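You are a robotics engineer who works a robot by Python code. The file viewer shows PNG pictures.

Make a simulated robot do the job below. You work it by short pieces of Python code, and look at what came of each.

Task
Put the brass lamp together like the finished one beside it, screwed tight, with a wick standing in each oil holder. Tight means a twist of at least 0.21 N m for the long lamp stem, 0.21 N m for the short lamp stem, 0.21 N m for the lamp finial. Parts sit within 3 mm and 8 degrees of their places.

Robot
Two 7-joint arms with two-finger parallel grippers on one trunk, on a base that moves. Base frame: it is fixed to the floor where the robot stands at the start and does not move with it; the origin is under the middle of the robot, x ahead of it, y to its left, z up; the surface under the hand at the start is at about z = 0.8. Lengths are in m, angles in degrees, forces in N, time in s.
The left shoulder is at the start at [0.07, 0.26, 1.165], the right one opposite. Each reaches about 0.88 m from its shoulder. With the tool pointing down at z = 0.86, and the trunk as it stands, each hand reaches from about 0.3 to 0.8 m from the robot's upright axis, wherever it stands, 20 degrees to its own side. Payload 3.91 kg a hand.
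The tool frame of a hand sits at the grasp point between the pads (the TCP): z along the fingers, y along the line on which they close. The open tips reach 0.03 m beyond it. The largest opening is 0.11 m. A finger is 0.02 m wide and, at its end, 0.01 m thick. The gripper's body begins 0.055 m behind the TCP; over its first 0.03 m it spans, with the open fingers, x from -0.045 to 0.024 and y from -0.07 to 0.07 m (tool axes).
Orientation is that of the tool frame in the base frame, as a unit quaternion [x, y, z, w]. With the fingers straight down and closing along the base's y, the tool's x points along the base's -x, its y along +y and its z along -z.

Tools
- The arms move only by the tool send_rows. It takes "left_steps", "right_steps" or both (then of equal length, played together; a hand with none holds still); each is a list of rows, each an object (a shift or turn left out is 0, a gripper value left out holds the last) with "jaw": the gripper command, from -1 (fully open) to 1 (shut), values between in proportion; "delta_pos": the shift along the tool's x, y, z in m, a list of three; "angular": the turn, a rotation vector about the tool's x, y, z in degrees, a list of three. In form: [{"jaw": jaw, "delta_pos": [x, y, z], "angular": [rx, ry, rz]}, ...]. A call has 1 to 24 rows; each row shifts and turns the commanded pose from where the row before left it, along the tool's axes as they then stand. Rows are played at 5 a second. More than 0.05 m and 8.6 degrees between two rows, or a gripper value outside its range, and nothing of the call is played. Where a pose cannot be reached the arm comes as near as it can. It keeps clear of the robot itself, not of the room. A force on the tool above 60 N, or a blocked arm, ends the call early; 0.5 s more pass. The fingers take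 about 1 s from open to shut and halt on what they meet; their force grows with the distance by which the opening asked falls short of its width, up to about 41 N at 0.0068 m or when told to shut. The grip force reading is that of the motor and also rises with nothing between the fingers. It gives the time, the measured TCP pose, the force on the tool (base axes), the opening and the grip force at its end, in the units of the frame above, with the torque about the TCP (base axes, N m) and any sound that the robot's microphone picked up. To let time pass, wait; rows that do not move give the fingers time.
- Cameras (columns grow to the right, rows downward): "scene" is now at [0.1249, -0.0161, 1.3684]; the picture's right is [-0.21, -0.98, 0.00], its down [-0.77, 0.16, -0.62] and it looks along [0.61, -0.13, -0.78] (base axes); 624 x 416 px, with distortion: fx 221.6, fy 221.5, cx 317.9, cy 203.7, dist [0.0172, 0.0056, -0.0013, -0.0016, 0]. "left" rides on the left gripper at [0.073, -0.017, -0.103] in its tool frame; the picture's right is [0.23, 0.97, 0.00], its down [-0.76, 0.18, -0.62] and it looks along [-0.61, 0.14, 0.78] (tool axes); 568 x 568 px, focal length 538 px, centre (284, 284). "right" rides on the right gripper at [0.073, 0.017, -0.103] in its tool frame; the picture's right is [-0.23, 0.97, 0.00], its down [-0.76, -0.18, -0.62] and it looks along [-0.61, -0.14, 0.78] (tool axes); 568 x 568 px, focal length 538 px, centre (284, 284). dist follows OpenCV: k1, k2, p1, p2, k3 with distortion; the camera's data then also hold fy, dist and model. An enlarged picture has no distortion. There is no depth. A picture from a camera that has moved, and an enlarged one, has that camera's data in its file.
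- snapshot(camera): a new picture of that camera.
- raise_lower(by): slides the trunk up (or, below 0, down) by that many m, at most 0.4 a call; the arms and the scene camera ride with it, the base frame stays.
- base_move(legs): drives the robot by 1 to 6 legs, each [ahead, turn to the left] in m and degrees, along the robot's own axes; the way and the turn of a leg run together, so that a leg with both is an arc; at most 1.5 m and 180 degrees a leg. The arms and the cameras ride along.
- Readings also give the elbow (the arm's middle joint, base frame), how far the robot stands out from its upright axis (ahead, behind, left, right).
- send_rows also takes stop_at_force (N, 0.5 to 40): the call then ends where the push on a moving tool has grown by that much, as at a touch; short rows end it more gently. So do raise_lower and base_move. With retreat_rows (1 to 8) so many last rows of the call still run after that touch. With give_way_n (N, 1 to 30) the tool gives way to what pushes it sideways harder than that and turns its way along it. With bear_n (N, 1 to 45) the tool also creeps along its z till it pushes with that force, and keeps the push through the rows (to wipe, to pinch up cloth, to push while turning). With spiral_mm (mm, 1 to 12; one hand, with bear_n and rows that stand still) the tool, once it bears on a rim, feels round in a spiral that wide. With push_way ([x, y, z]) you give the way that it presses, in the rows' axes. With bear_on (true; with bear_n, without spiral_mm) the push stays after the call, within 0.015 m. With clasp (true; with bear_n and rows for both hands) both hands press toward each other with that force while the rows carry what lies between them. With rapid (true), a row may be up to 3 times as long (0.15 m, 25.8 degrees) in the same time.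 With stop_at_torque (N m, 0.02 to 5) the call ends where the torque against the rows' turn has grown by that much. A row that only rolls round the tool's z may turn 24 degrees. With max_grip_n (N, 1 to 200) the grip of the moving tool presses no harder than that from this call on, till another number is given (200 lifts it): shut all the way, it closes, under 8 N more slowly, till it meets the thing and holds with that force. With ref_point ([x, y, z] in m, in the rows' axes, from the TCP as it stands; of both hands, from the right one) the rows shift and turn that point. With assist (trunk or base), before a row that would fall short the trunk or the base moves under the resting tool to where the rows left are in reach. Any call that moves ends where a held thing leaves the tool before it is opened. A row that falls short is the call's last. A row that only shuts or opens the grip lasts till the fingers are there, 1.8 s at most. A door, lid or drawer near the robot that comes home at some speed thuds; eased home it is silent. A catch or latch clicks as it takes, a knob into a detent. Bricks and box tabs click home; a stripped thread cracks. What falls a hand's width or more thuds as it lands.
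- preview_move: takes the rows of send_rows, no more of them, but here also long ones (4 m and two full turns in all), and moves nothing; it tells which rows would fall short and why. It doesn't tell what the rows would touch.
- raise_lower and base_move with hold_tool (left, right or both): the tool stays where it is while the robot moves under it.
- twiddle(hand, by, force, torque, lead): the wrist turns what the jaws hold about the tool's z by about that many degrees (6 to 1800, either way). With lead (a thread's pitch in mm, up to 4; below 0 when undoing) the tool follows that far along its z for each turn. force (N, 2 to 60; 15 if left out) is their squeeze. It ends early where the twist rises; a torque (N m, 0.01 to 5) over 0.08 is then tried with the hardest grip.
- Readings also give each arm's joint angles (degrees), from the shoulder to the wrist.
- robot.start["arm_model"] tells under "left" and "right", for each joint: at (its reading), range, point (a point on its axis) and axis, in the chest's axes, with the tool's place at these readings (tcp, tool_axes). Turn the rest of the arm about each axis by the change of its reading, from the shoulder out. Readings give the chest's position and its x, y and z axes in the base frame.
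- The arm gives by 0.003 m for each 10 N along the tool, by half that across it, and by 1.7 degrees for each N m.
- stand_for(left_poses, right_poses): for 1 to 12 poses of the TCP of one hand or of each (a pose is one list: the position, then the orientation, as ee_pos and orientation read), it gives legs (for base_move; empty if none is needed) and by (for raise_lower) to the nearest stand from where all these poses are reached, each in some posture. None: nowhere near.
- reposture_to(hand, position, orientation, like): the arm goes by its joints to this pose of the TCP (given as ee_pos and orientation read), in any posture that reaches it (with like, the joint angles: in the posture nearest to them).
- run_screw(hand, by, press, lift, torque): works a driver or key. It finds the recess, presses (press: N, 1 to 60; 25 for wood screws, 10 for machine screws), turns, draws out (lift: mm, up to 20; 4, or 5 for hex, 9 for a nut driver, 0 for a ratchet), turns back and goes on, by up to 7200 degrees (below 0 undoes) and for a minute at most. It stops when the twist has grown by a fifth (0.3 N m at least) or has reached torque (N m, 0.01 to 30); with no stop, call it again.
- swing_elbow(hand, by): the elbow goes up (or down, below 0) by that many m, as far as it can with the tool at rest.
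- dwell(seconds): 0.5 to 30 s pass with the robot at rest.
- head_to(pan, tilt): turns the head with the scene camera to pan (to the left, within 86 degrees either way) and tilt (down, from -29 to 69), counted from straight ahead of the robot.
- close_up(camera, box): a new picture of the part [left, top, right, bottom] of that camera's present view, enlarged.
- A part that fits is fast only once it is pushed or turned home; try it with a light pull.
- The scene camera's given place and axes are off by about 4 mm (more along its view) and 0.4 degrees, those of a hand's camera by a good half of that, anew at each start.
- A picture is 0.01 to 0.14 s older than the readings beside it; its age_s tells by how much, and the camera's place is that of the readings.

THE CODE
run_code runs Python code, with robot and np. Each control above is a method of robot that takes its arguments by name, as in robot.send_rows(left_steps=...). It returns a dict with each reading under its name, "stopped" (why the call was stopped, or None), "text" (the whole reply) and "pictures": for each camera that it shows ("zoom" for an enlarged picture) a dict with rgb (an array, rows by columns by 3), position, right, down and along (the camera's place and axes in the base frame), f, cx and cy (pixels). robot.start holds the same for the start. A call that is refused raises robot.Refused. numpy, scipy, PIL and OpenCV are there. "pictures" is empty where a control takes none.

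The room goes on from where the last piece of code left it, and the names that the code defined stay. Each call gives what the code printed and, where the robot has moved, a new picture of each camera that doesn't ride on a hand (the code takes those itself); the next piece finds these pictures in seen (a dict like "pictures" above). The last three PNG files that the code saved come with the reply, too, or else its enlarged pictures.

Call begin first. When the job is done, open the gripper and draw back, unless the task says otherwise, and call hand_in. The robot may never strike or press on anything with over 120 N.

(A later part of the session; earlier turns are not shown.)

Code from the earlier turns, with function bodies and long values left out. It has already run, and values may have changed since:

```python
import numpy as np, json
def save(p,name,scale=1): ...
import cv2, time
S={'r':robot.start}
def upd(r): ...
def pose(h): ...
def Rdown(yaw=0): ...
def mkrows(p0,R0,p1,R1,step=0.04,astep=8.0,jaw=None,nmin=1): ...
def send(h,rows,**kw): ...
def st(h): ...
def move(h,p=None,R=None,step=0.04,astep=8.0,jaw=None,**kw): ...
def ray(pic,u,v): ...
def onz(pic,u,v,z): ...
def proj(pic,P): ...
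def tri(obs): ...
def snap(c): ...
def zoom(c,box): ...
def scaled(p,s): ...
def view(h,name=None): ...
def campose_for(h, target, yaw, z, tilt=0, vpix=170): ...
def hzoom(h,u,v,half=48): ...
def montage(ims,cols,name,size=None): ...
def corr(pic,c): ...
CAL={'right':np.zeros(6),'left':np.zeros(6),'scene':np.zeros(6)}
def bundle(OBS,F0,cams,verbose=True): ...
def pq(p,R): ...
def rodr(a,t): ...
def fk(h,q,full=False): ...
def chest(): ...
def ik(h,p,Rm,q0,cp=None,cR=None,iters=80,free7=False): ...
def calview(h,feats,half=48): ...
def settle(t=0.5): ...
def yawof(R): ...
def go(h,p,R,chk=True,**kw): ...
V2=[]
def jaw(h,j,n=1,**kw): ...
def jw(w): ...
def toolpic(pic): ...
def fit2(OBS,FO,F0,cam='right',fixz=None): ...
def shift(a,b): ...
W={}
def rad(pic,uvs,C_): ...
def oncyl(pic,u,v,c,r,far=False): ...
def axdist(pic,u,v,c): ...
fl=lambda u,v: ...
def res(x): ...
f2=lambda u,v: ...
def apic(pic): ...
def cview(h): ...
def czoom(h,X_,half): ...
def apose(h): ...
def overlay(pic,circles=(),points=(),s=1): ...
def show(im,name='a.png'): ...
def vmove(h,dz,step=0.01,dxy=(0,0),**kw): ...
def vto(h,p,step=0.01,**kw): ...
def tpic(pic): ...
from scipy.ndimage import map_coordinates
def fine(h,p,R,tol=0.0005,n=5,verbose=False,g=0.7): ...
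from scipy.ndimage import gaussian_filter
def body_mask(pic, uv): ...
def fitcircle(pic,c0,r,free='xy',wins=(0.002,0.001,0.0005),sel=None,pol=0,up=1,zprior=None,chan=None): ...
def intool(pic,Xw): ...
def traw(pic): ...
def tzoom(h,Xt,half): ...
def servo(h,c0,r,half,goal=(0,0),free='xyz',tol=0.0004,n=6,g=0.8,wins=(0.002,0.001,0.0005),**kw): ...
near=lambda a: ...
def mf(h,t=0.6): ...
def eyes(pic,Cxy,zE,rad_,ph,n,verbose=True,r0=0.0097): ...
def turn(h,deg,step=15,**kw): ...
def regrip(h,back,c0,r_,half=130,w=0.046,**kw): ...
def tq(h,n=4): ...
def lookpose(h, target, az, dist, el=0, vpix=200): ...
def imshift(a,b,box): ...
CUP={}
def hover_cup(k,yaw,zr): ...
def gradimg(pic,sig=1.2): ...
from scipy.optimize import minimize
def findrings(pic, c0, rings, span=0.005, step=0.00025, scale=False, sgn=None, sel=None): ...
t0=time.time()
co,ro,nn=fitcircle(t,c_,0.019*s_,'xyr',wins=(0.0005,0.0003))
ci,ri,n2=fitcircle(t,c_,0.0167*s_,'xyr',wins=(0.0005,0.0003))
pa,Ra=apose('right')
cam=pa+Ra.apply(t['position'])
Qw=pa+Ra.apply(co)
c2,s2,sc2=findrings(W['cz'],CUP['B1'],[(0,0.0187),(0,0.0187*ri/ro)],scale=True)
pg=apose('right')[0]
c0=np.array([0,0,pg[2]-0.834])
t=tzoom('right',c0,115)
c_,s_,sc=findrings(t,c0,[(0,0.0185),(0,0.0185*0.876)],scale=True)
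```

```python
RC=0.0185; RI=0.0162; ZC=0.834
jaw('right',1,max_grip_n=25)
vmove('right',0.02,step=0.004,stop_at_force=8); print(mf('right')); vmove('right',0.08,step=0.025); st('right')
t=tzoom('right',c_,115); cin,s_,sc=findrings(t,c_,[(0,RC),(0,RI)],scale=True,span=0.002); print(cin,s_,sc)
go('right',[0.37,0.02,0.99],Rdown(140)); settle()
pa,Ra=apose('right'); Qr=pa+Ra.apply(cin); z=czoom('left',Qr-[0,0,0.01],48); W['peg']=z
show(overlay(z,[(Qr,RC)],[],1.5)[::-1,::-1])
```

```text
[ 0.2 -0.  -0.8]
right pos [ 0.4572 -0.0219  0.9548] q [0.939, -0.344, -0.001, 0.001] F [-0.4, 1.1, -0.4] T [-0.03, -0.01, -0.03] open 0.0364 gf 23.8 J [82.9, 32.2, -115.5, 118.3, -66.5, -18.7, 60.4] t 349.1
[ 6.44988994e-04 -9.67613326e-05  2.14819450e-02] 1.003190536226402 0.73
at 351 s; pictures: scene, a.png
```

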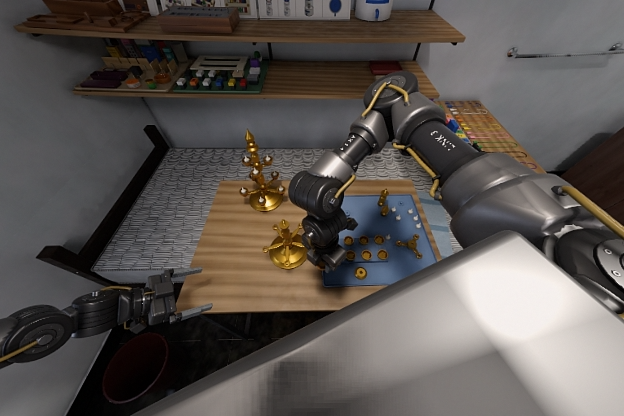

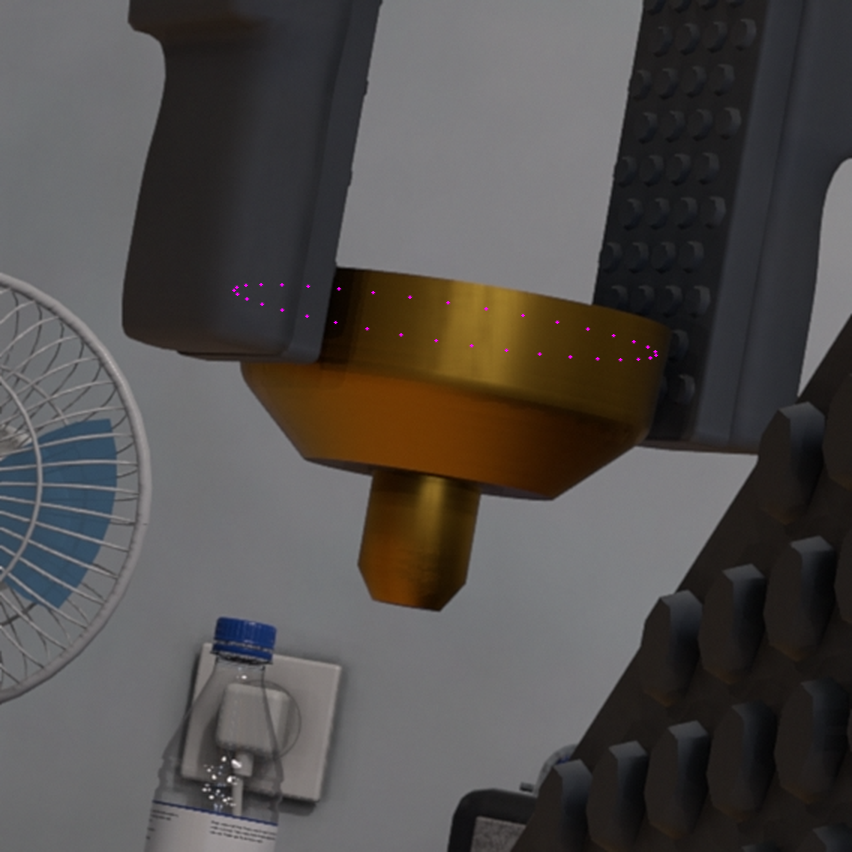

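```python
AX=np.array([0.4873,0.1452]); ZE=0.866; PH5=42.5
def eyepos(phi,r=0.081,z=ZE): return np.array([AX[0]+r*np.cos(np.radians(phi)),AX[1]+r*np.sin(np.radians(phi)),z])
CY={'right':140.0}
def goy(h,p,yaw,**kw):
    # tool-down move to an unwrapped yaw
    p0,R0=pose(h); y0=yawof(R0); y0+=360*round((CY[h]-y0)/360); n=max(1,int(np.ceil(abs(yaw-y0)/150)))
    for i in range(1,n+1):
        go(h,p0+(np.array(p)-p0)*i/n,Rdown(y0+(yaw-y0)*i/n),**kw); CY[h]=y0+(yaw-y0)*i/n
E=eyepos(PH5); yaw=PH5+180
goy('right',[0.39,0.02,1.08],140); goy('right',[E[0],E[1],1.08],yaw); go('right',[E[0],E[1],0.972],Rdown(yaw),step=0.025,stop_at_force=6); fine('right',[E[0],E[1],0.972],Rdown(yaw),tol=0.001,n=2); st('right')
z=czoom('right',E,48); W['e']=z
montage([overlay(z,[(E,0.0095),(E,0.006)],[E]),cview('right')['rgb']],2,'a.png')
```

```text
go err [-0.0027  0.0007  0.0001] 0.42
go err [ 0.0014 -0.0014  0.003 ] 0.5
right pos [0.5483 0.1991 0.971 ] q [0.93, 0.366, 0.002, 0.0] F [0.0, -0.2, -1.3] T [-0.02, 0.01, -0.03] open 0.0364 gf 22.9 J [90.2, -0.9, -125.6, 68.1, -56.4, 12.8, -33.6] t 360.7
at 361 s; pictures: scene, a.png
```

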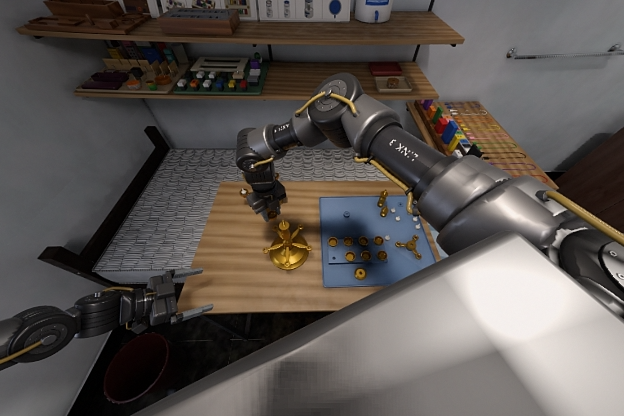

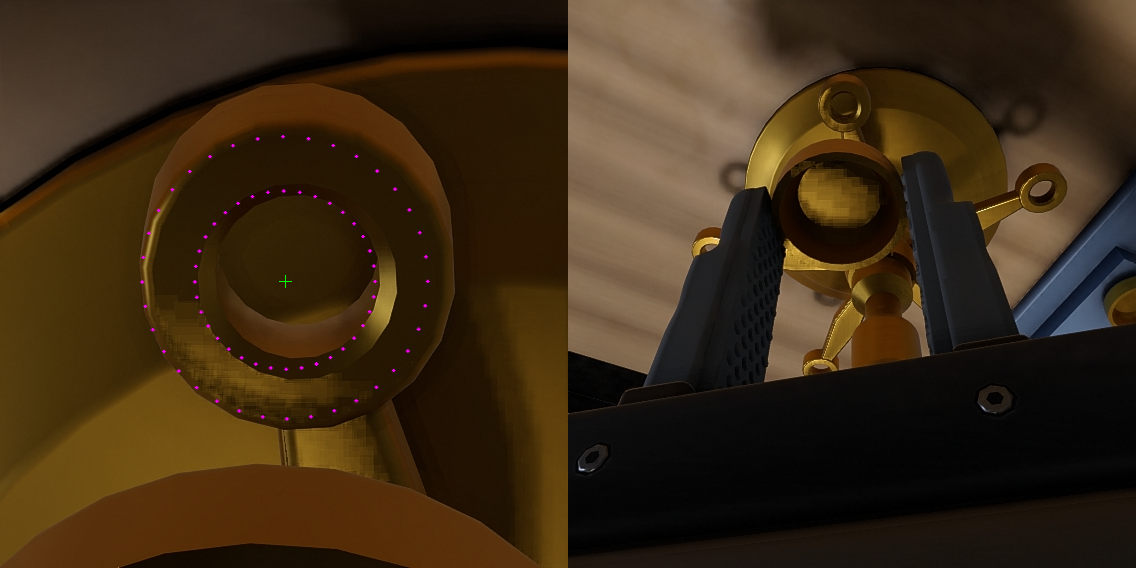

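```python
EYE=[(-0.0006,0.0104),(0,0.0066),(-0.0012,0.0054)]
def insert_cup(E,yaw,cin,z=None):
    R=Rdown(yaw)
    if z is None: z=czoom('right',E,48)
    Em,_,sc=findrings(z,E,EYE,span=0.003); print('eye',np.round((Em-E)*1000,1),sc); im=overlay(z,[(Em,0.0104),(Em,0.0066)],[Em])
    if sc<0.3 or np.linalg.norm(Em-E)>0.003: show(im); raise RuntimeError('eye fit doubtful')
    tg=Em-R.apply([cin[0],cin[1],0]); tg[2]=E[2]+cin[2]+0.027+0.005
    vto('right',tg,step=0.012,stop_at_force=6); fine('right',tg,R,tol=0.0007,n=3)
    seat=E[2]+cin[2]+0.016
    r=vmove('right',-0.0175,step=0.002,stop_at_force=6); f=mf('right'); pa=apose('right')[0]; print('above seat mm',round((pa[2]-seat)*1000,1),f)
    return Em,im,pa[2]-seat
Em,im,dz=insert_cup(E,yaw,cin,W['e']); st('right')
zl=czoom('left',Em+[0,0,0.005],48)
montage([im,zl['rgb'][::-1,::-1]],2,'a.png')
```

```text
eye [ 0.3 -0.8  0. ] 0.59
STOPPED: stopped in row 9 (right hand): the force on the tool changed by as much as was asked; the commanded pose now lies on the row's line, as far along as the tool got
above seat mm 2.1 [-0.1  0.3  0.7]
right pos [0.5473 0.1982 0.9061] q [0.932, 0.362, 0.001, -0.001] F [-0.4, -0.6, 1.2] T [-0.03, -0.03, 0.04] open 0.0364 gf 23.4 J [82.4, -3.4, -128.6, 58.8, -52.7, 11.8, -36.9] t 367.2
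at 367 s; pictures: scene, a.png
```

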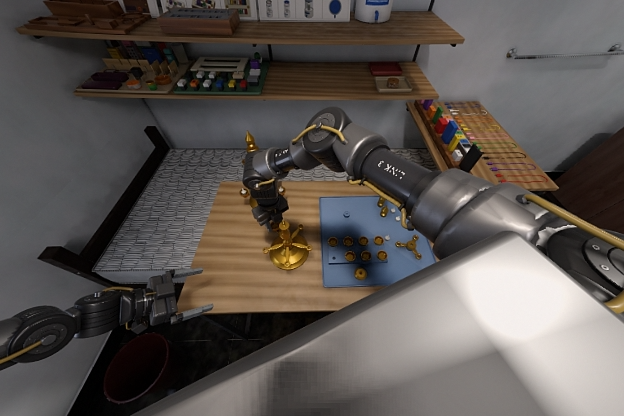

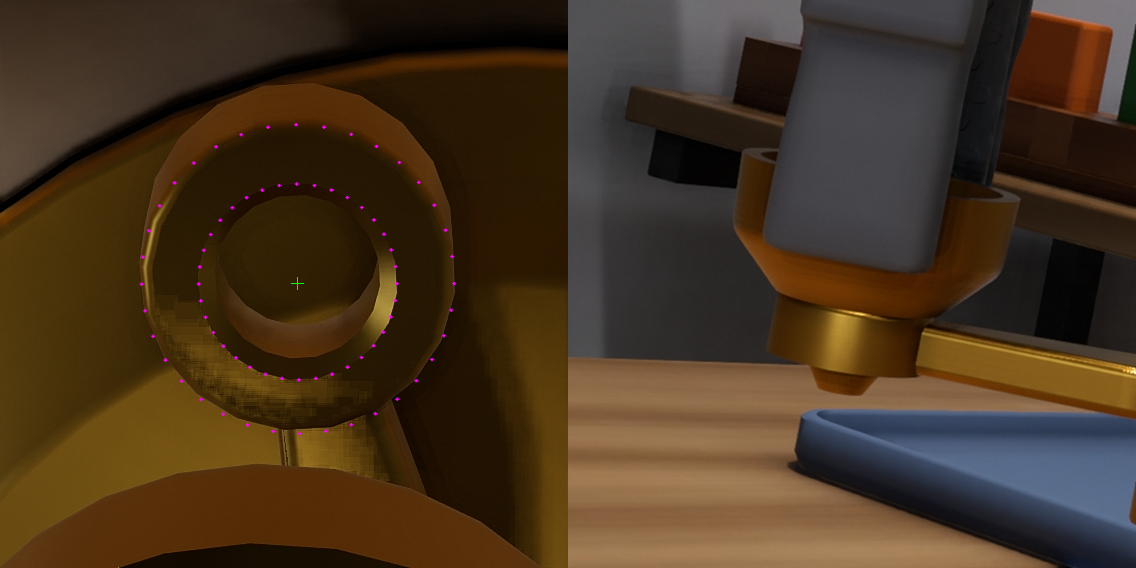

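```python
ZE=0.8678
RIM=[(0,RC),(0,RI)]
PLACED={}
def release_cup(name,cin,up=1.08):
    jaw('right',jw(0.048)); vmove('right',0.018,step=0.006)
    c0=np.array(cin)+[0,0,0.018]; t=tzoom('right',c0,105); c_,s_,sc=findrings(t,c0,RIM,span=0.003,scale=True)
    c_=t['position']+(c_-t['position'])/s_; pa,Ra=apose('right'); Q=pa+Ra.apply(c_); PLACED[name]=Q; print('placed',name,np.round(Q,4),round(s_,3),sc)
    p,R=pose('right'); go('right',[p[0],p[1],up],Rdown(yawof(R)),step=0.03)
    return overlay(t,[(c_,RC)],[c_])
def pick_cup(k,yaw,ztr=1.08):
    Q=CUP[k].copy(); Q[2]=ZC; R=Rdown(yaw)
    goy('right',[Q[0],Q[1],ztr],yaw); jaw('right',jw(0.047))
    go('right',[Q[0],Q[1],0.90],R); vto('right',[Q[0],Q[1],ZC+0.038],step=0.015,stop_at_force=5); fine('right',[Q[0],Q[1],ZC+0.038],R,tol=0.002,n=1)
    pa,Ra=apose('right'); c0=Ra.inv().apply(Q-pa)
    for i in range(3):
        t=tzoom('right',c0,115); c_,s_,sc=findrings(t,c0,RIM,span=0.005); print('cup',k,np.round(c_*1000,1),sc)
        if sc<0.5: show(overlay(t,[(c_,RC)],[c_])); raise RuntimeError('cup fit doubtful')
        if np.linalg.norm(c_[:2])<0.0009: break
        send('right',[{'delta_pos':[float(0.8*c_[0]),float(0.8*c_[1]),0]}]); c0=np.array([0,0,c_[2]])
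    pa=apose('right')[0]; r=vmove('right',ZC+0.0212-pa[2],step=0.004,stop_at_force=4)
    if r['stopped']: raise RuntimeError('touched something')
    jaw('right',1,max_grip_n=25); print('opening',S['r']['right_opening']); assert 0.035<S['r']['right_opening']<0.038
    r=vmove('right',0.02,step=0.004,stop_at_force=8)
    if r['stopped']: raise RuntimeError('cup stuck')
    c0=np.array([0,0,0.0215]); t=tzoom('right',c0,115); c_,s_,sc=findrings(t,c0,RIM,span=0.003,scale=True); cin=t['position']+(c_-t['position'])/s_
    print('in hand',np.round(cin*1000,1),sc); assert sc>0.5
    p,_=pose('right'); go('right',[p[0],p[1],ztr],R)
    return cin
def place_cup(E,yaw,cin,ztr=1.08):
    R=Rdown(yaw); goy('right',[E[0],E[1],ztr],yaw); zh=E[2]+0.105
    r=go('right',[E[0],E[1],zh],R,step=0.025,stop_at_force=6); assert not r['stopped']
    fine('right',[E[0],E[1],zh],R,tol=0.0015,n=2)
    Em,im,dz=insert_cup(E,yaw,cin); zl=czoom('left',Em+[0,0,0.005],48)
    return im,zl['rgb'][::-1,::-1],dz
im0=release_cup('L0',cin)
cin=pick_cup('A3',140)
im,zl,dz=place_cup(eyepos(PH5+72,z=ZE),PH5+72+180,cin); st('right')
montage([im0,im,zl],3,'a.png',(400,400))
```

```text
placed L0 [0.5473 0.1985 0.8839] 1.005 0.74
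go err [-0.0006  0.002   0.0025] 0.36
fine 0 [ 0.5  1.5 -0.8] 0.27
cup A3 [ 1.   1.2 37.2] 0.7
cup A3 [-0.5  0.3 37.2] 0.77
opening 0.0363
in hand [-1.  -0.1 21. ] 0.73
go err [-0.0008 -0.002   0.0013] 0.33
eye [ 0.3 -0.9  0. ] 0.55
above seat mm 0.9 [ 1.3 -0.7  3. ]
right pos [0.4534 0.2194 0.906 ] q [0.541, 0.841, 0.001, -0.001] F [1.8, 0.0, 3.1] T [-0.02, -0.03, -0.01] open 0.0363 gf 22.5 J [83.4, -7.1, -126.4, 72.8, -54.0, 3.5, -94.7] t 400.1
at 400 s; pictures: scene, a.png
```

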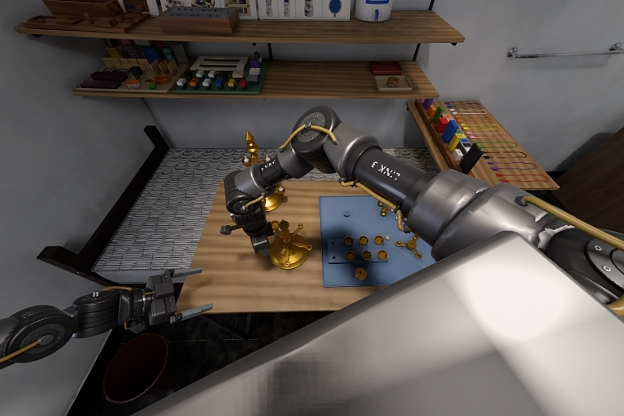

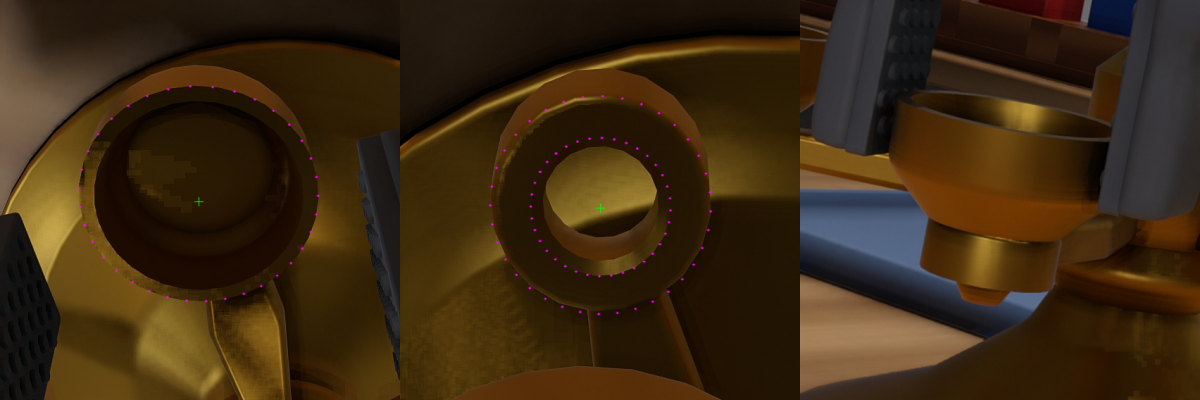

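```python
im0=release_cup('L1',cin)
CUP['B2']=np.array([0.4624,-0.0807,ZC]);CUP['A2']=np.array([0.5225,-0.076,ZC]);CUP['B1']=np.array([0.4674,-0.1385,ZC]);CUP['A1']=np.array([0.5268,-0.134,ZC]);CUP['A0']=np.array([0.5317,-0.192,ZC])
cin=pick_cup('B2',140)
im,zl,dz=place_cup(eyepos(PH5+144,z=ZE),355,cin); st('right')
montage([im0,im,zl],3,'a.png',(400,400))
```

```text
placed L1 [0.455  0.2188 0.8847] 1.015 0.65
go err [0.0026 0.0019 0.0024] 0.47
go err [-0.0013 -0.003  -0.0033] 0.2
fine 1 [0.7 2.1 1.4] 0.19
cup B2 [ 1.5  2.3 39.4] 0.75
cup B2 [ 1.2 -0.2 39.4] 0.7
cup B2 [ 1.1 -0.2 39.4] 0.71
opening 0.0362
in hand [-1.3 -0.1 21.9] 0.72
go err [-0.0037 -0.0025 -0.0014] 0.35
go err [0.0036 0.0027 0.0032] 0.3
fine 0 [-0.3 -1.2  0.8] 0.19
eye [0.9 0.8 0. ] 0.53
above seat mm 0.3 [-0.1 -0.   0.3]
right pos [0.4072 0.1366 0.906 ] q [0.044, 0.999, 0.002, 0.001] F [-0.2, 0.0, -1.0] T [0.0, 0.02, 0.01] open 0.0362 gf 23.3 J [83.9, 2.6, -124.6, 97.9, -56.1, -10.7, -144.4] t 437.5
at 438 s; pictures: scene, a.png
```

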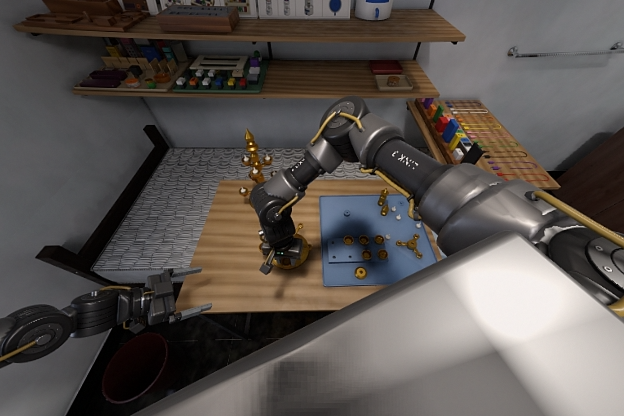

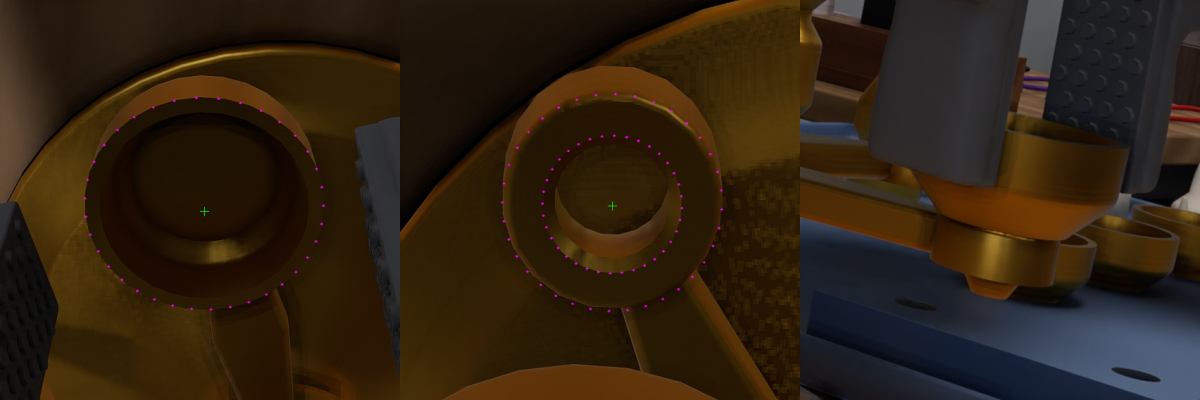

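```python
im0=release_cup('L2',cin)
cin=pick_cup('A2',140)
im,zl,dz=place_cup(eyepos(PH5+288,z=ZE),PH5+288-180,cin); st('right')
montage([im0,im,zl],3,'a.png',(400,400))
```

```text
placed L2 [0.4078 0.1371 0.8844] 1.002 0.68
go err [-0.003  -0.0014  0.    ] 0.41
go err [ 0.0015  0.0021 -0.0005] 0.47
go err [ 0.0005  0.0043 -0.0008] 0.4
fine 1 [-0.8 -0.9  0.1] 0.39
cup A2 [-0.7 -0.9 38. ] 0.74
cup A2 [-0.2 -0.1 38. ] 0.73
opening 0.0364
in hand [-1.6 -0.1 22. ] 0.75
go err [ 0.0005  0.0023 -0.0015] 0.42
eye [-1.4  0.1  0. ] 0.55
STOPPED: stopped in row 9 (right hand): the force on the tool changed by as much as was asked; the commanded pose now lies on the row's line, as far along as the tool got
above seat mm 0.4 [-0.2  0.9  0.5]
right pos [0.5577 0.1042 0.9066] q [0.967, -0.255, -0.003, -0.001] F [0.0, 0.8, 0.6] T [0.01, 0.0, -0.03] open 0.0364 gf 21.7 J [82.0, 13.7, -119.9, 77.0, -57.1, -0.5, 31.2] t 472.3
at 472 s; pictures: scene, a.png
```

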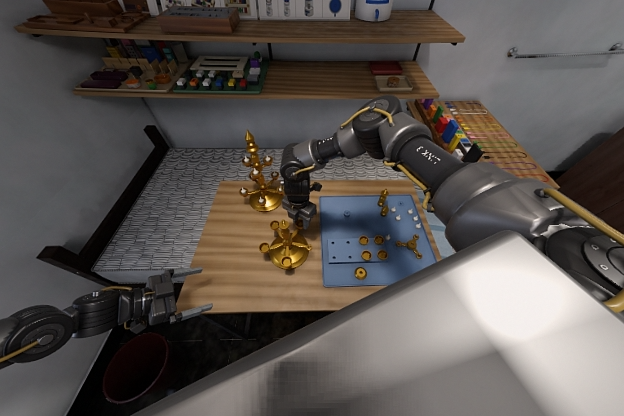

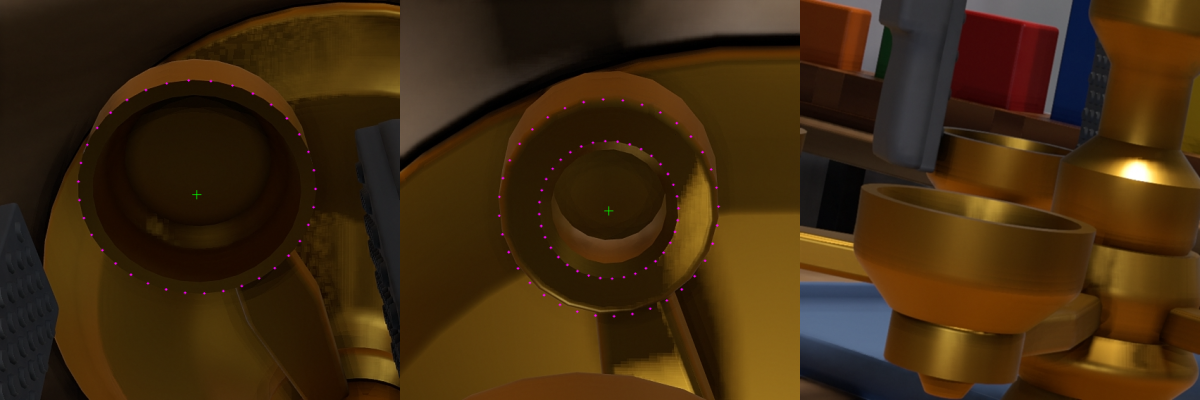

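```python
im0=release_cup('L4',cin)
cin=pick_cup('B1',140)
im,zl,dz=place_cup(eyepos(PH5+216,z=ZE),PH5+216-180,cin); st('right')
montage([im0,im,zl],3,'a.png',(400,400))
```

```text
placed L4 [0.5566 0.1048 0.8841] 1.001 0.74
go err [ 0.0013 -0.0034 -0.0007] 0.26
cup B1 [ 0.4  0.7 38.9] 0.75
opening 0.0365
in hand [ 1.1 -0.1 20.5] 0.71
go err [-0.0015  0.0024 -0.001 ] 0.34
eye [0.2 1.4 0. ] 0.57
above seat mm 0.5 [ 0.4 -0.1  0.1]
right pos [0.4724 0.0687 0.9049] q [-0.631, 0.776, 0.0, 0.001] F [0.3, 0.0, 0.8] T [0.03, -0.01, 0.04] open 0.0365 gf 24.2 J [81.4, 17.4, -120.3, 99.1, -58.5, -13.2, 118.5] t 501.7
at 502 s; pictures: scene, a.png
```

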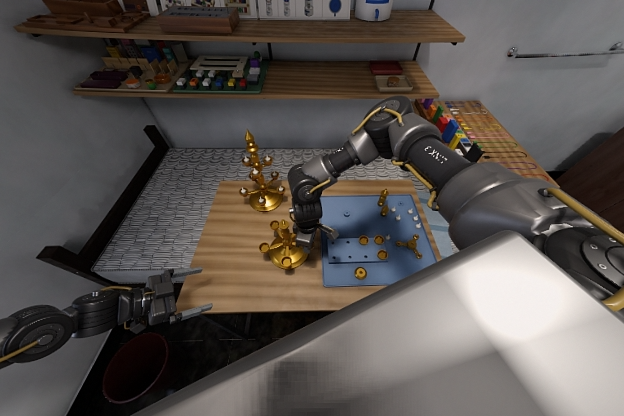

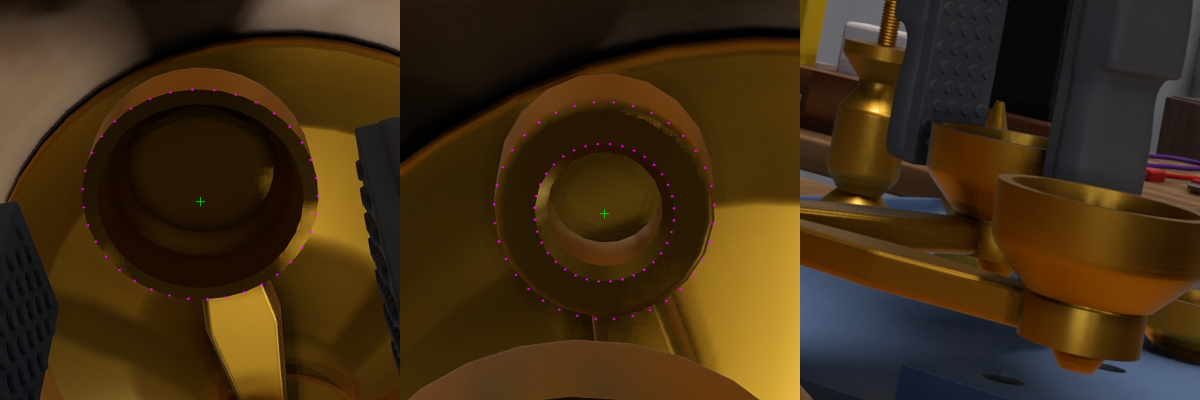

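```python
im0=release_cup('L3',cin)
WK={'w1':(0.692,-0.276),'w2':(0.649,-0.289),'w3':(0.686,-0.347),'w4':(0.651,-0.362),'w5':(0.613,-0.363),'w6':(0.5546,-0.2314),'w7':(0.424,-0.352),'w8':(0.398,-0.307)}
ZW=0.8352
# wick profile from the earlier oblique view
z=corr(V2[7]['crops']['w6b'],CAL['right']); tip=onz(z,133*2,165*2,ZW)
for uv in [(963,672),(997,674),(970,700),(993,700),(927,645),(1024,642),(923,592),(1021,588)]: print(uv,axdist(z,(uv[0]-852)*2,(uv[1]-568)*2,tip))
Q=np.r_[WK['w6'],ZW]; R=Rdown(90)
goy('right',[Q[0],Q[1],1.05],90); jaw('right',jw(0.024)); go('right',[Q[0],Q[1],0.90],R); vto('right',[Q[0],Q[1],ZW+0.036],step=0.015); st('right')
pa,Ra=apose('right'); c0=Ra.inv().apply(Q-pa); t=tzoom('right',c0+[0,0,0.015],70)
show(overlay(t,[(c0,0.00085),(c0+[0,0,0.0193],0.0086),(c0+[0,0,0.030],0.0086)],[],1.4))
```

```text
placed L3 [0.4708 0.0673 0.8836] 1.004 0.71
(963, 672) (0.0028, 0.8217)
(997, 674) (0.0032, 0.8229)
(970, 700) (0.002, 0.8279)
(993, 700) (0.002, 0.8284)
(927, 645) (0.0088, 0.8151)
(1024, 642) (0.0087, 0.8167)
(923, 592) (0.0087, 0.8029)
(1021, 588) (0.0094, 0.8044)
go err [-0.0022 -0.0013 -0.0012] 0.26
go err [0.0055 0.0017 0.0019] 0.36
right pos [ 0.5553 -0.2321  0.8703] q [0.707, -0.707, 0.003, 0.001] F [0.2, 0.9, 0.7] T [0.02, -0.01, 0.02] open 0.0244 gf 0.1 J [75.5, 59.6, -122.9, 99.0, -46.0, -14.1, 62.7] t 513.3
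at 513 s; pictures: scene, a.png
```

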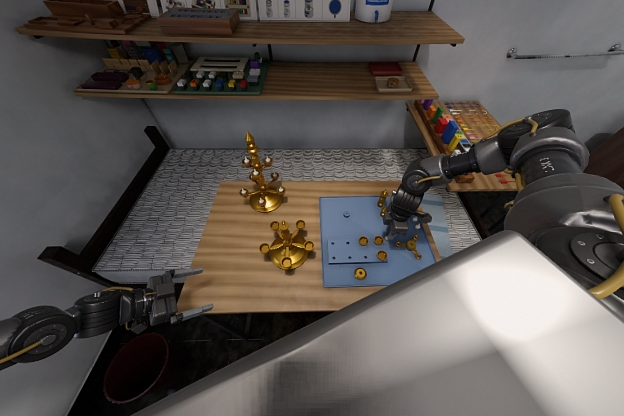

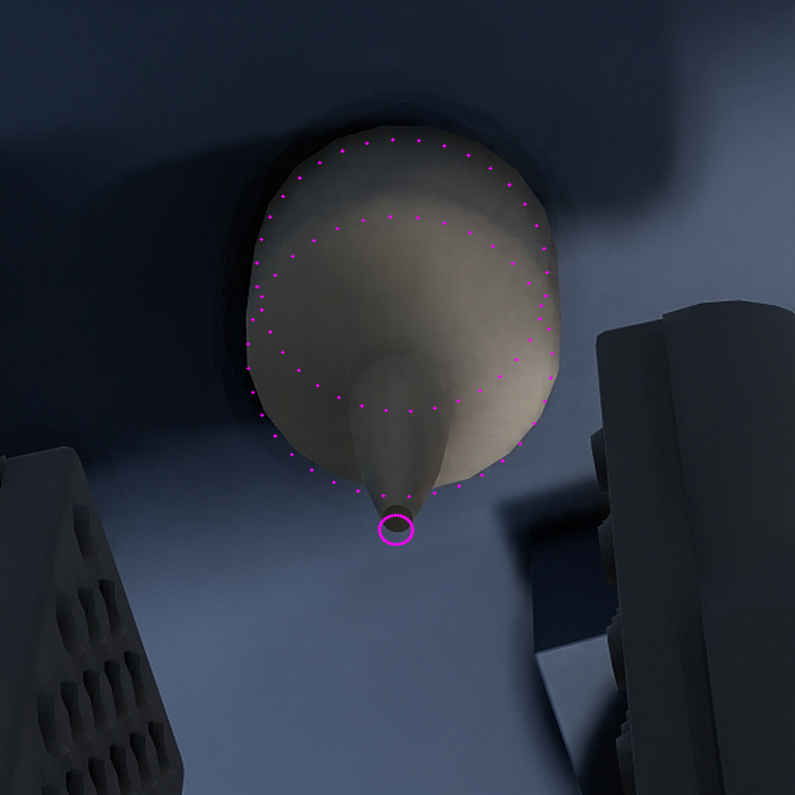

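```python
def silhouette(pic,c0,prof,n=160):
    H,Wd=pic['rgb'].shape[:2]; K=2; pad=150; M=np.zeros(((H+2*pad)*K,(Wd+2*pad)*K),np.uint8); a=np.linspace(0,2*np.pi,49)[:-1]; d=np.stack([np.cos(a),np.sin(a),0*a],1)
    cs=[(proj(pic,np.array(c0)+[0,0,dz]+r*d)+pad)*K-0.5 for dz,r in prof]
    for A,B in zip(cs[:-1],cs[1:]): cv2.fillConvexPoly(M,cv2.convexHull(np.round(np.r_[A,B]*16).astype(np.int32)),255,cv2.LINE_8,4)
    c=max(cv2.findContours(M,cv2.RETR_EXTERNAL,cv2.CHAIN_APPROX_NONE)[0],key=len)[:,0].astype(float)
    idx=np.linspace(0,len(c),n,endpoint=False).astype(int); T=c[(idx+6)%len(c)]-c[(idx-6)%len(c)]; N=np.stack([-T[:,1],T[:,0]],1); N/=np.linalg.norm(N,axis=1)[:,None]
    return (c[idx]+0.5)/K-pad,N
def findsil(pic,c0,prof,span=0.004,zref=None):
    c0=np.array(c0,float); H,Wd=pic['rgb'].shape[:2]; zref=np.mean([p[0] for p in prof]) if zref is None else zref
    for it,(sp,stp) in enumerate([(span,0.0002),(0.0005,0.00005)]):
        uv,N=silhouette(pic,c0,prof); ppm=pic['f']/abs((c0-pic['position'])@pic['along'])/1000
        sig=max(1.3,0.15*ppm) if it==0 else 1.5; gx,gy=gradimg(pic,sig); cap=0.10/sig
        g=np.arange(-sp,sp+1e-9,stp); G=np.array([[x,y,0] for x in g for y in g]); cm=c0+[0,0,zref]; sh=proj(pic,cm+G)-proj(pic,cm)
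        U=(uv[None]+sh[:,None]).reshape(-1,2); NN=np.tile(N,(len(G),1)); co=[U[:,1]-.5,U[:,0]-.5]
        ok=(U[:,0]>2)&(U[:,1]>2)&(U[:,0]<Wd-2)&(U[:,1]<H-2)&body_mask(pic,U)
        gn=np.sqrt(sum((map_coordinates(gx[...,i],co,order=1)*NN[:,0]+map_coordinates(gy[...,i],co,order=1)*NN[:,1])**2 for i in range(3)))
        s=((gn/(gn+cap))*ok).reshape(len(G),-1).mean(1); c0=c0+G[s.argmax()]
    return c0,round(s.max(),2)
def drawsil(pic,c_,prof):
    im=np.ascontiguousarray(pic['rgb']).copy(); uv,_=silhouette(pic,c_,prof,80)
    for u,v in uv: cv2.circle(im,(int(round((u-.5)*8)),int(round((v-.5)*8))),9,(255,0,255),-1,cv2.LINE_AA,3)
    return im
WP=[(0,0.0008),(0.007,0.002),(0.013,0.003),(0.0193,0.0087),(0.0305,0.0087)]
def center_wick(c0):
    for i in range(4):
        t=tzoom('right',c0+[0,0,0.015],70); c_,sc=findsil(t,c0,WP); print('wick',np.round(c_*1000,1),sc)
        if sc<0.35: show(drawsil(t,c_,WP)); raise RuntimeError('wick fit doubtful')
        if abs(c_[0])<0.0015 and abs(c_[1])<0.0006: break
        send('right',[{'delta_pos':[float(0.7*c_[0]),float(0.7*c_[1]),0]}]); c0=np.array([0,0,c_[2]])
    return c_,drawsil(t,c_,WP)
c_,im=center_wick(c0)
pa=apose('right')[0]; r=vmove('right',ZW+0.019-pa[2],step=0.004,stop_at_force=3); print(apose('right')[0])
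c1=np.array([0,0,apose('right')[0][2]-ZW]); t=tzoom('right',c1+[0,0,0.015],70); c1,sc=findsil(t,c1,WP); print(c1,sc)
montage([im,drawsil(t,c1,WP)],2,'a.png')
```

```text
wick [-0.7  0.7 35.3] 0.65
wick [ 0.8  0.1 35.3] 0.67
[ 0.55431818 -0.23154842  0.85457835]
[-0.0007      0.00015     0.01937835] 0.57
at 515 s; pictures: scene, a.png
```

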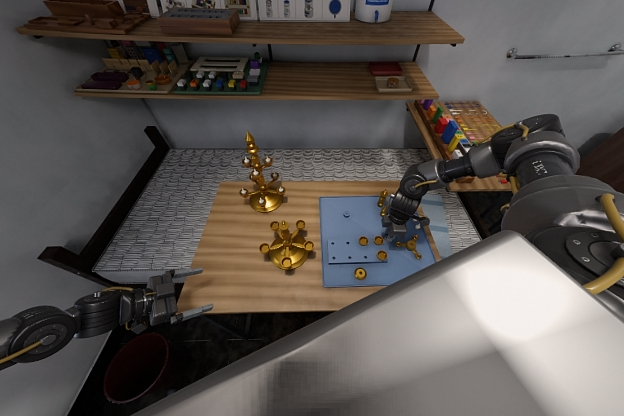

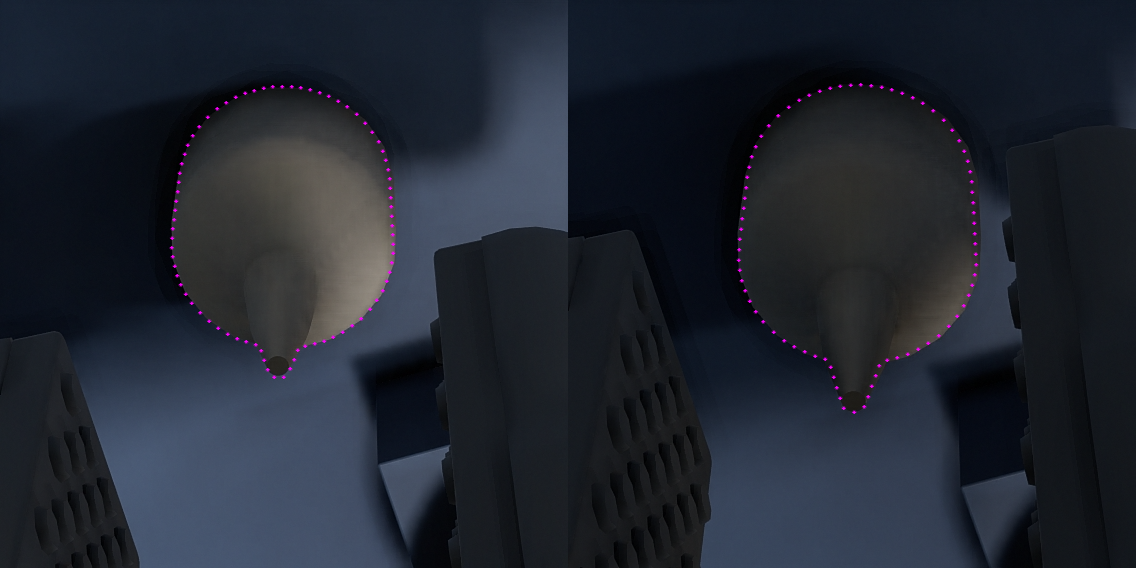

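```python
WP=[(0,0.0008),(0.007,0.002),(0.013,0.003),(0.0193,0.0089),(0.0305,0.0089)]
jaw('right',jw(0.010)); jaw('right',1,max_grip_n=7); settle(); st('right')
vmove('right',0.03,step=0.006); settle(); st('right')
t=tzoom('right',c1+[0,0,0.015],70); cw,sc=findsil(t,c1,WP); print(cw,sc)
p,_=pose('right'); go('right',[p[0],p[1],0.98],Rdown(90),step=0.03); go('right',[0.40,-0.02,0.98],Rdown(130),step=0.03); CY['right']=130; settle()
pa,Ra=apose('right'); z=czoom('left',pa+Ra.apply([0,0,0.035]),48)
montage([drawsil(t,cw,WP),z['rgb'][::-1,::-1]],2,'a.png')
```

```text
right pos [ 0.554  -0.2308  0.8554] q [0.707, -0.707, 0.003, 0.001] F [0.0, 0.4, 0.7] T [0.01, 0.0, -0.02] open 0.0045 gf 9.3 J [73.0, 58.3, -122.6, 96.6, -43.9, -14.0, 61.8] t 518.5
right pos [ 0.5531 -0.2315  0.8848] q [0.707, -0.707, 0.003, 0.001] F [-0.1, 0.3, 0.0] T [-0.04, 0.01, -0.04] open 0.0045 gf 9.3 J [76.6, 60.8, -121.5, 101.1, -48.5, -14.4, 63.5] t 520.4
[-0.00075    -0.00065     0.01937835] 0.33
go err [-0.0013 -0.0021 -0.0004] 0.26
go err [0.0012 0.0025 0.0013] 0.26
at 525 s; pictures: scene, a.png
```

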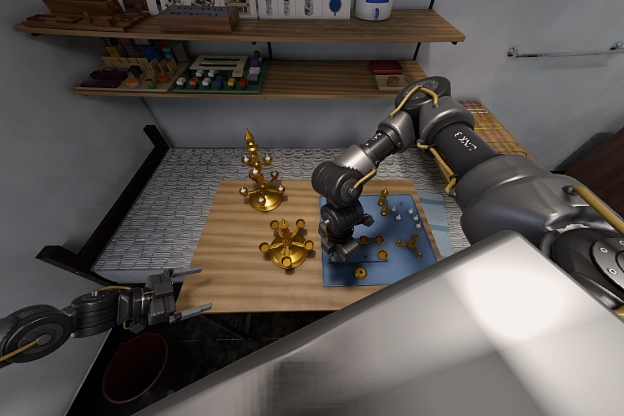

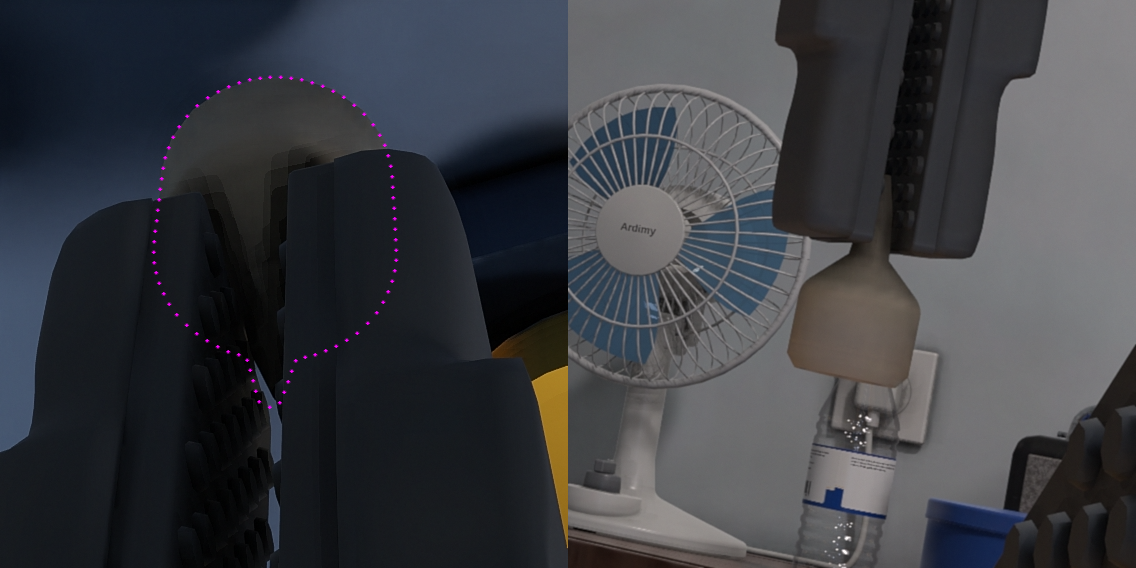

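```python
def set_wick(Q,yaw,cw,ztr=1.08,R=None):
    Q=np.array(Q); R=Rdown(yaw); goy('right',[Q[0],Q[1],ztr],yaw)
    r=go('right',[Q[0],Q[1],Q[2]+0.085],R,step=0.025,stop_at_force=6); assert not r['stopped']
    tg=Q-R.apply([cw[0],cw[1],0]); tg[2]=Q[2]+0.058
    vto('right',tg,step=0.012); fine('right',tg,R,tol=0.002,n=1)
    pa,Ra=apose('right'); c0=Ra.inv().apply(Q-pa)
    for i in range(4):
        t=tzoom('right',c0,95); c_,s_,sc=findrings(t,c0,RIM,span=0.004); e=c_[:2]-cw[:2]; print('cup rel',np.round(e*1000,1),sc)
        if sc<0.3: show(overlay(t,[(c_,RC)],[c_])); raise RuntimeError('cup fit doubtful')
        if np.linalg.norm(e)<0.0007 or i==3: break
        send('right',[{'delta_pos':[float(0.7*e[0]),float(0.7*e[1]),0]}]); c0=np.array([cw[0],cw[1],c_[2]])
    im1=overlay(t,[(c_,RC)],[c_])
    pa=apose('right')[0]; zf=Q[2]-0.0125+cw[2]+0.0305
    vmove('right',zf+0.003-pa[2],step=0.004,stop_at_force=2.5)
    pa=apose('right')[0]; r=vmove('right',zf-0.001-pa[2],step=0.001,stop_at_force=2.5); f=mf('right'); pa=apose('right')[0]; print('above floor mm',round((pa[2]-zf)*1000,1),f)
    return im1,np.array([cw[0],cw[1],pa[2]-Q[2]])
def check_wick(c0,rim_to_tip=0.0182):
    t=tzoom('right',c0,110); c_,s_,sc=findrings(t,c0,RIM,span=0.004,scale=True); c_=t['position']+(c_-t['position'])/s_
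    w,sw=findsil(t,c_-[0,0,rim_to_tip],WP,span=0.005); print('wick off centre mm',np.round((w-c_)[:2]*1000,1),sc,sw)
    q=dict(t); q['rgb']=overlay(t,[(c_,RC)],[]); return drawsil(q,w,WP),(w-c_)[:2]
def free_wick(cc,up=1.08):
    send('right',[{'jaw':jw(w)} for w in [0.006,0.008,0.011,0.015,0.02]]); jaw('right',jw(0.05)); vmove('right',0.014,step=0.005)
    im,e=check_wick(cc+[0,0,0.014])
    p,R=pose('right'); go('right',[p[0],p[1],up],Rdown(yawof(R)),step=0.03); return im
for k in PLACED: PLACED[k][2]=0.8841
cw=np.array([-0.0007,-0.0005,0.0194])
im1,cc=set_wick(PLACED['L0'],222.5,cw); st('right')
zl=czoom('left',PLACED['L0'],48); montage([im1,zl['rgb'][::-1,::-1]],2,'a.png')
```

```text
go err [-0.0025  0.0025 -0.002 ] 0.48
go err [ 0.0005 -0.0039  0.0014] 0.55
fine 1 [-1.1  0.1 -0.6] 0.32
cup rel [ 0.3 -0.1] 0.54
STOPPED: stopped in row 3 (right hand): the force on the tool changed by as much as was asked; the commanded pose now lies on the row's line, as far along as the tool got
above floor mm 3.2 [-0.1 -0.   0.6]
right pos [0.5487 0.2003 0.9251] q [0.933, 0.36, 0.002, -0.001] F [-0.2, 0.4, 0.8] T [0.0, 0.0, 0.01] open 0.0045 gf 9.3 J [84.2, -1.8, -124.6, 61.4, -56.4, 10.2, -37.5] t 538.2
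at 538 s; pictures: scene, a.png
```

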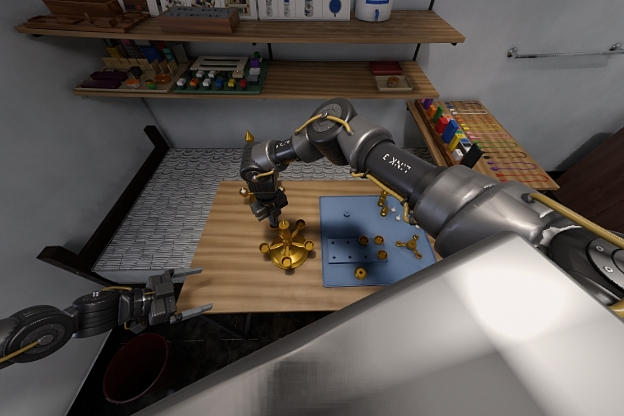

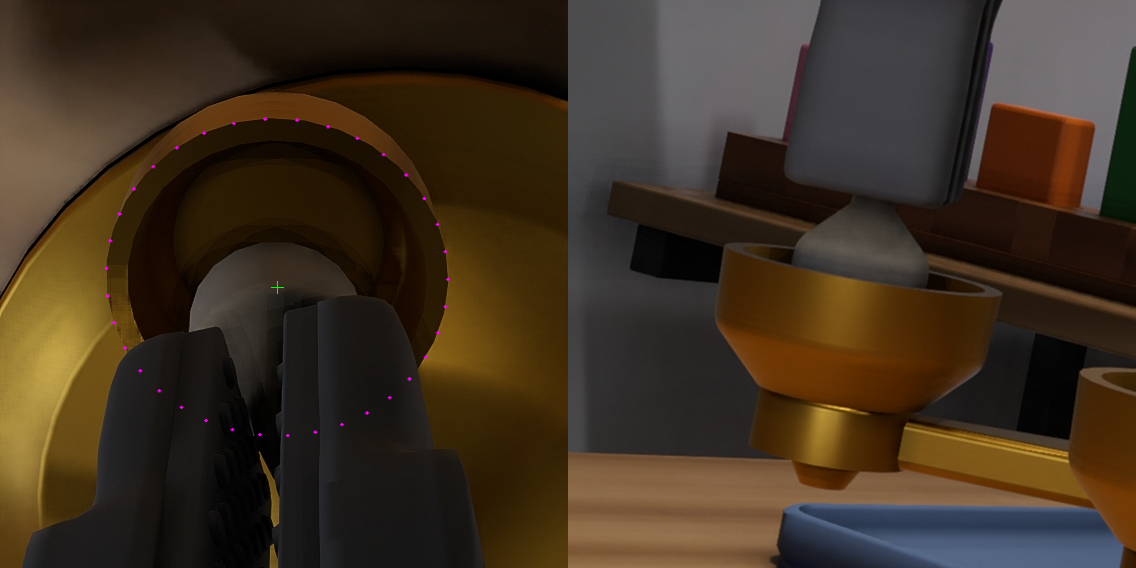

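```python
def check_wick(c0,rim_to_tip=0.0207):
    t=tzoom('right',c0,110); c_,s_,sc=findrings(t,c0,RIM,span=0.004,scale=True); c_=t['position']+(c_-t['position'])/s_
    w,sw=findsil(t,c_-[0,0,rim_to_tip],WP,span=0.005); print('wick off centre mm',np.round((w-c_)[:2]*1000,1),sc,sw)
    q=dict(t); q['rgb']=overlay(t,[(c_,RC)],[]); return drawsil(q,w,WP),(w-c_)[:2]
im=free_wick(cc); zl=czoom('left',PLACED['L0']+[0,0,0.005],48); montage([im,zl['rgb'][::-1,::-1]],2,'a.png')
```

```text
wick off centre mm [0.8 0.8] 0.73 0.79
at 543 s; pictures: scene, a.png
```

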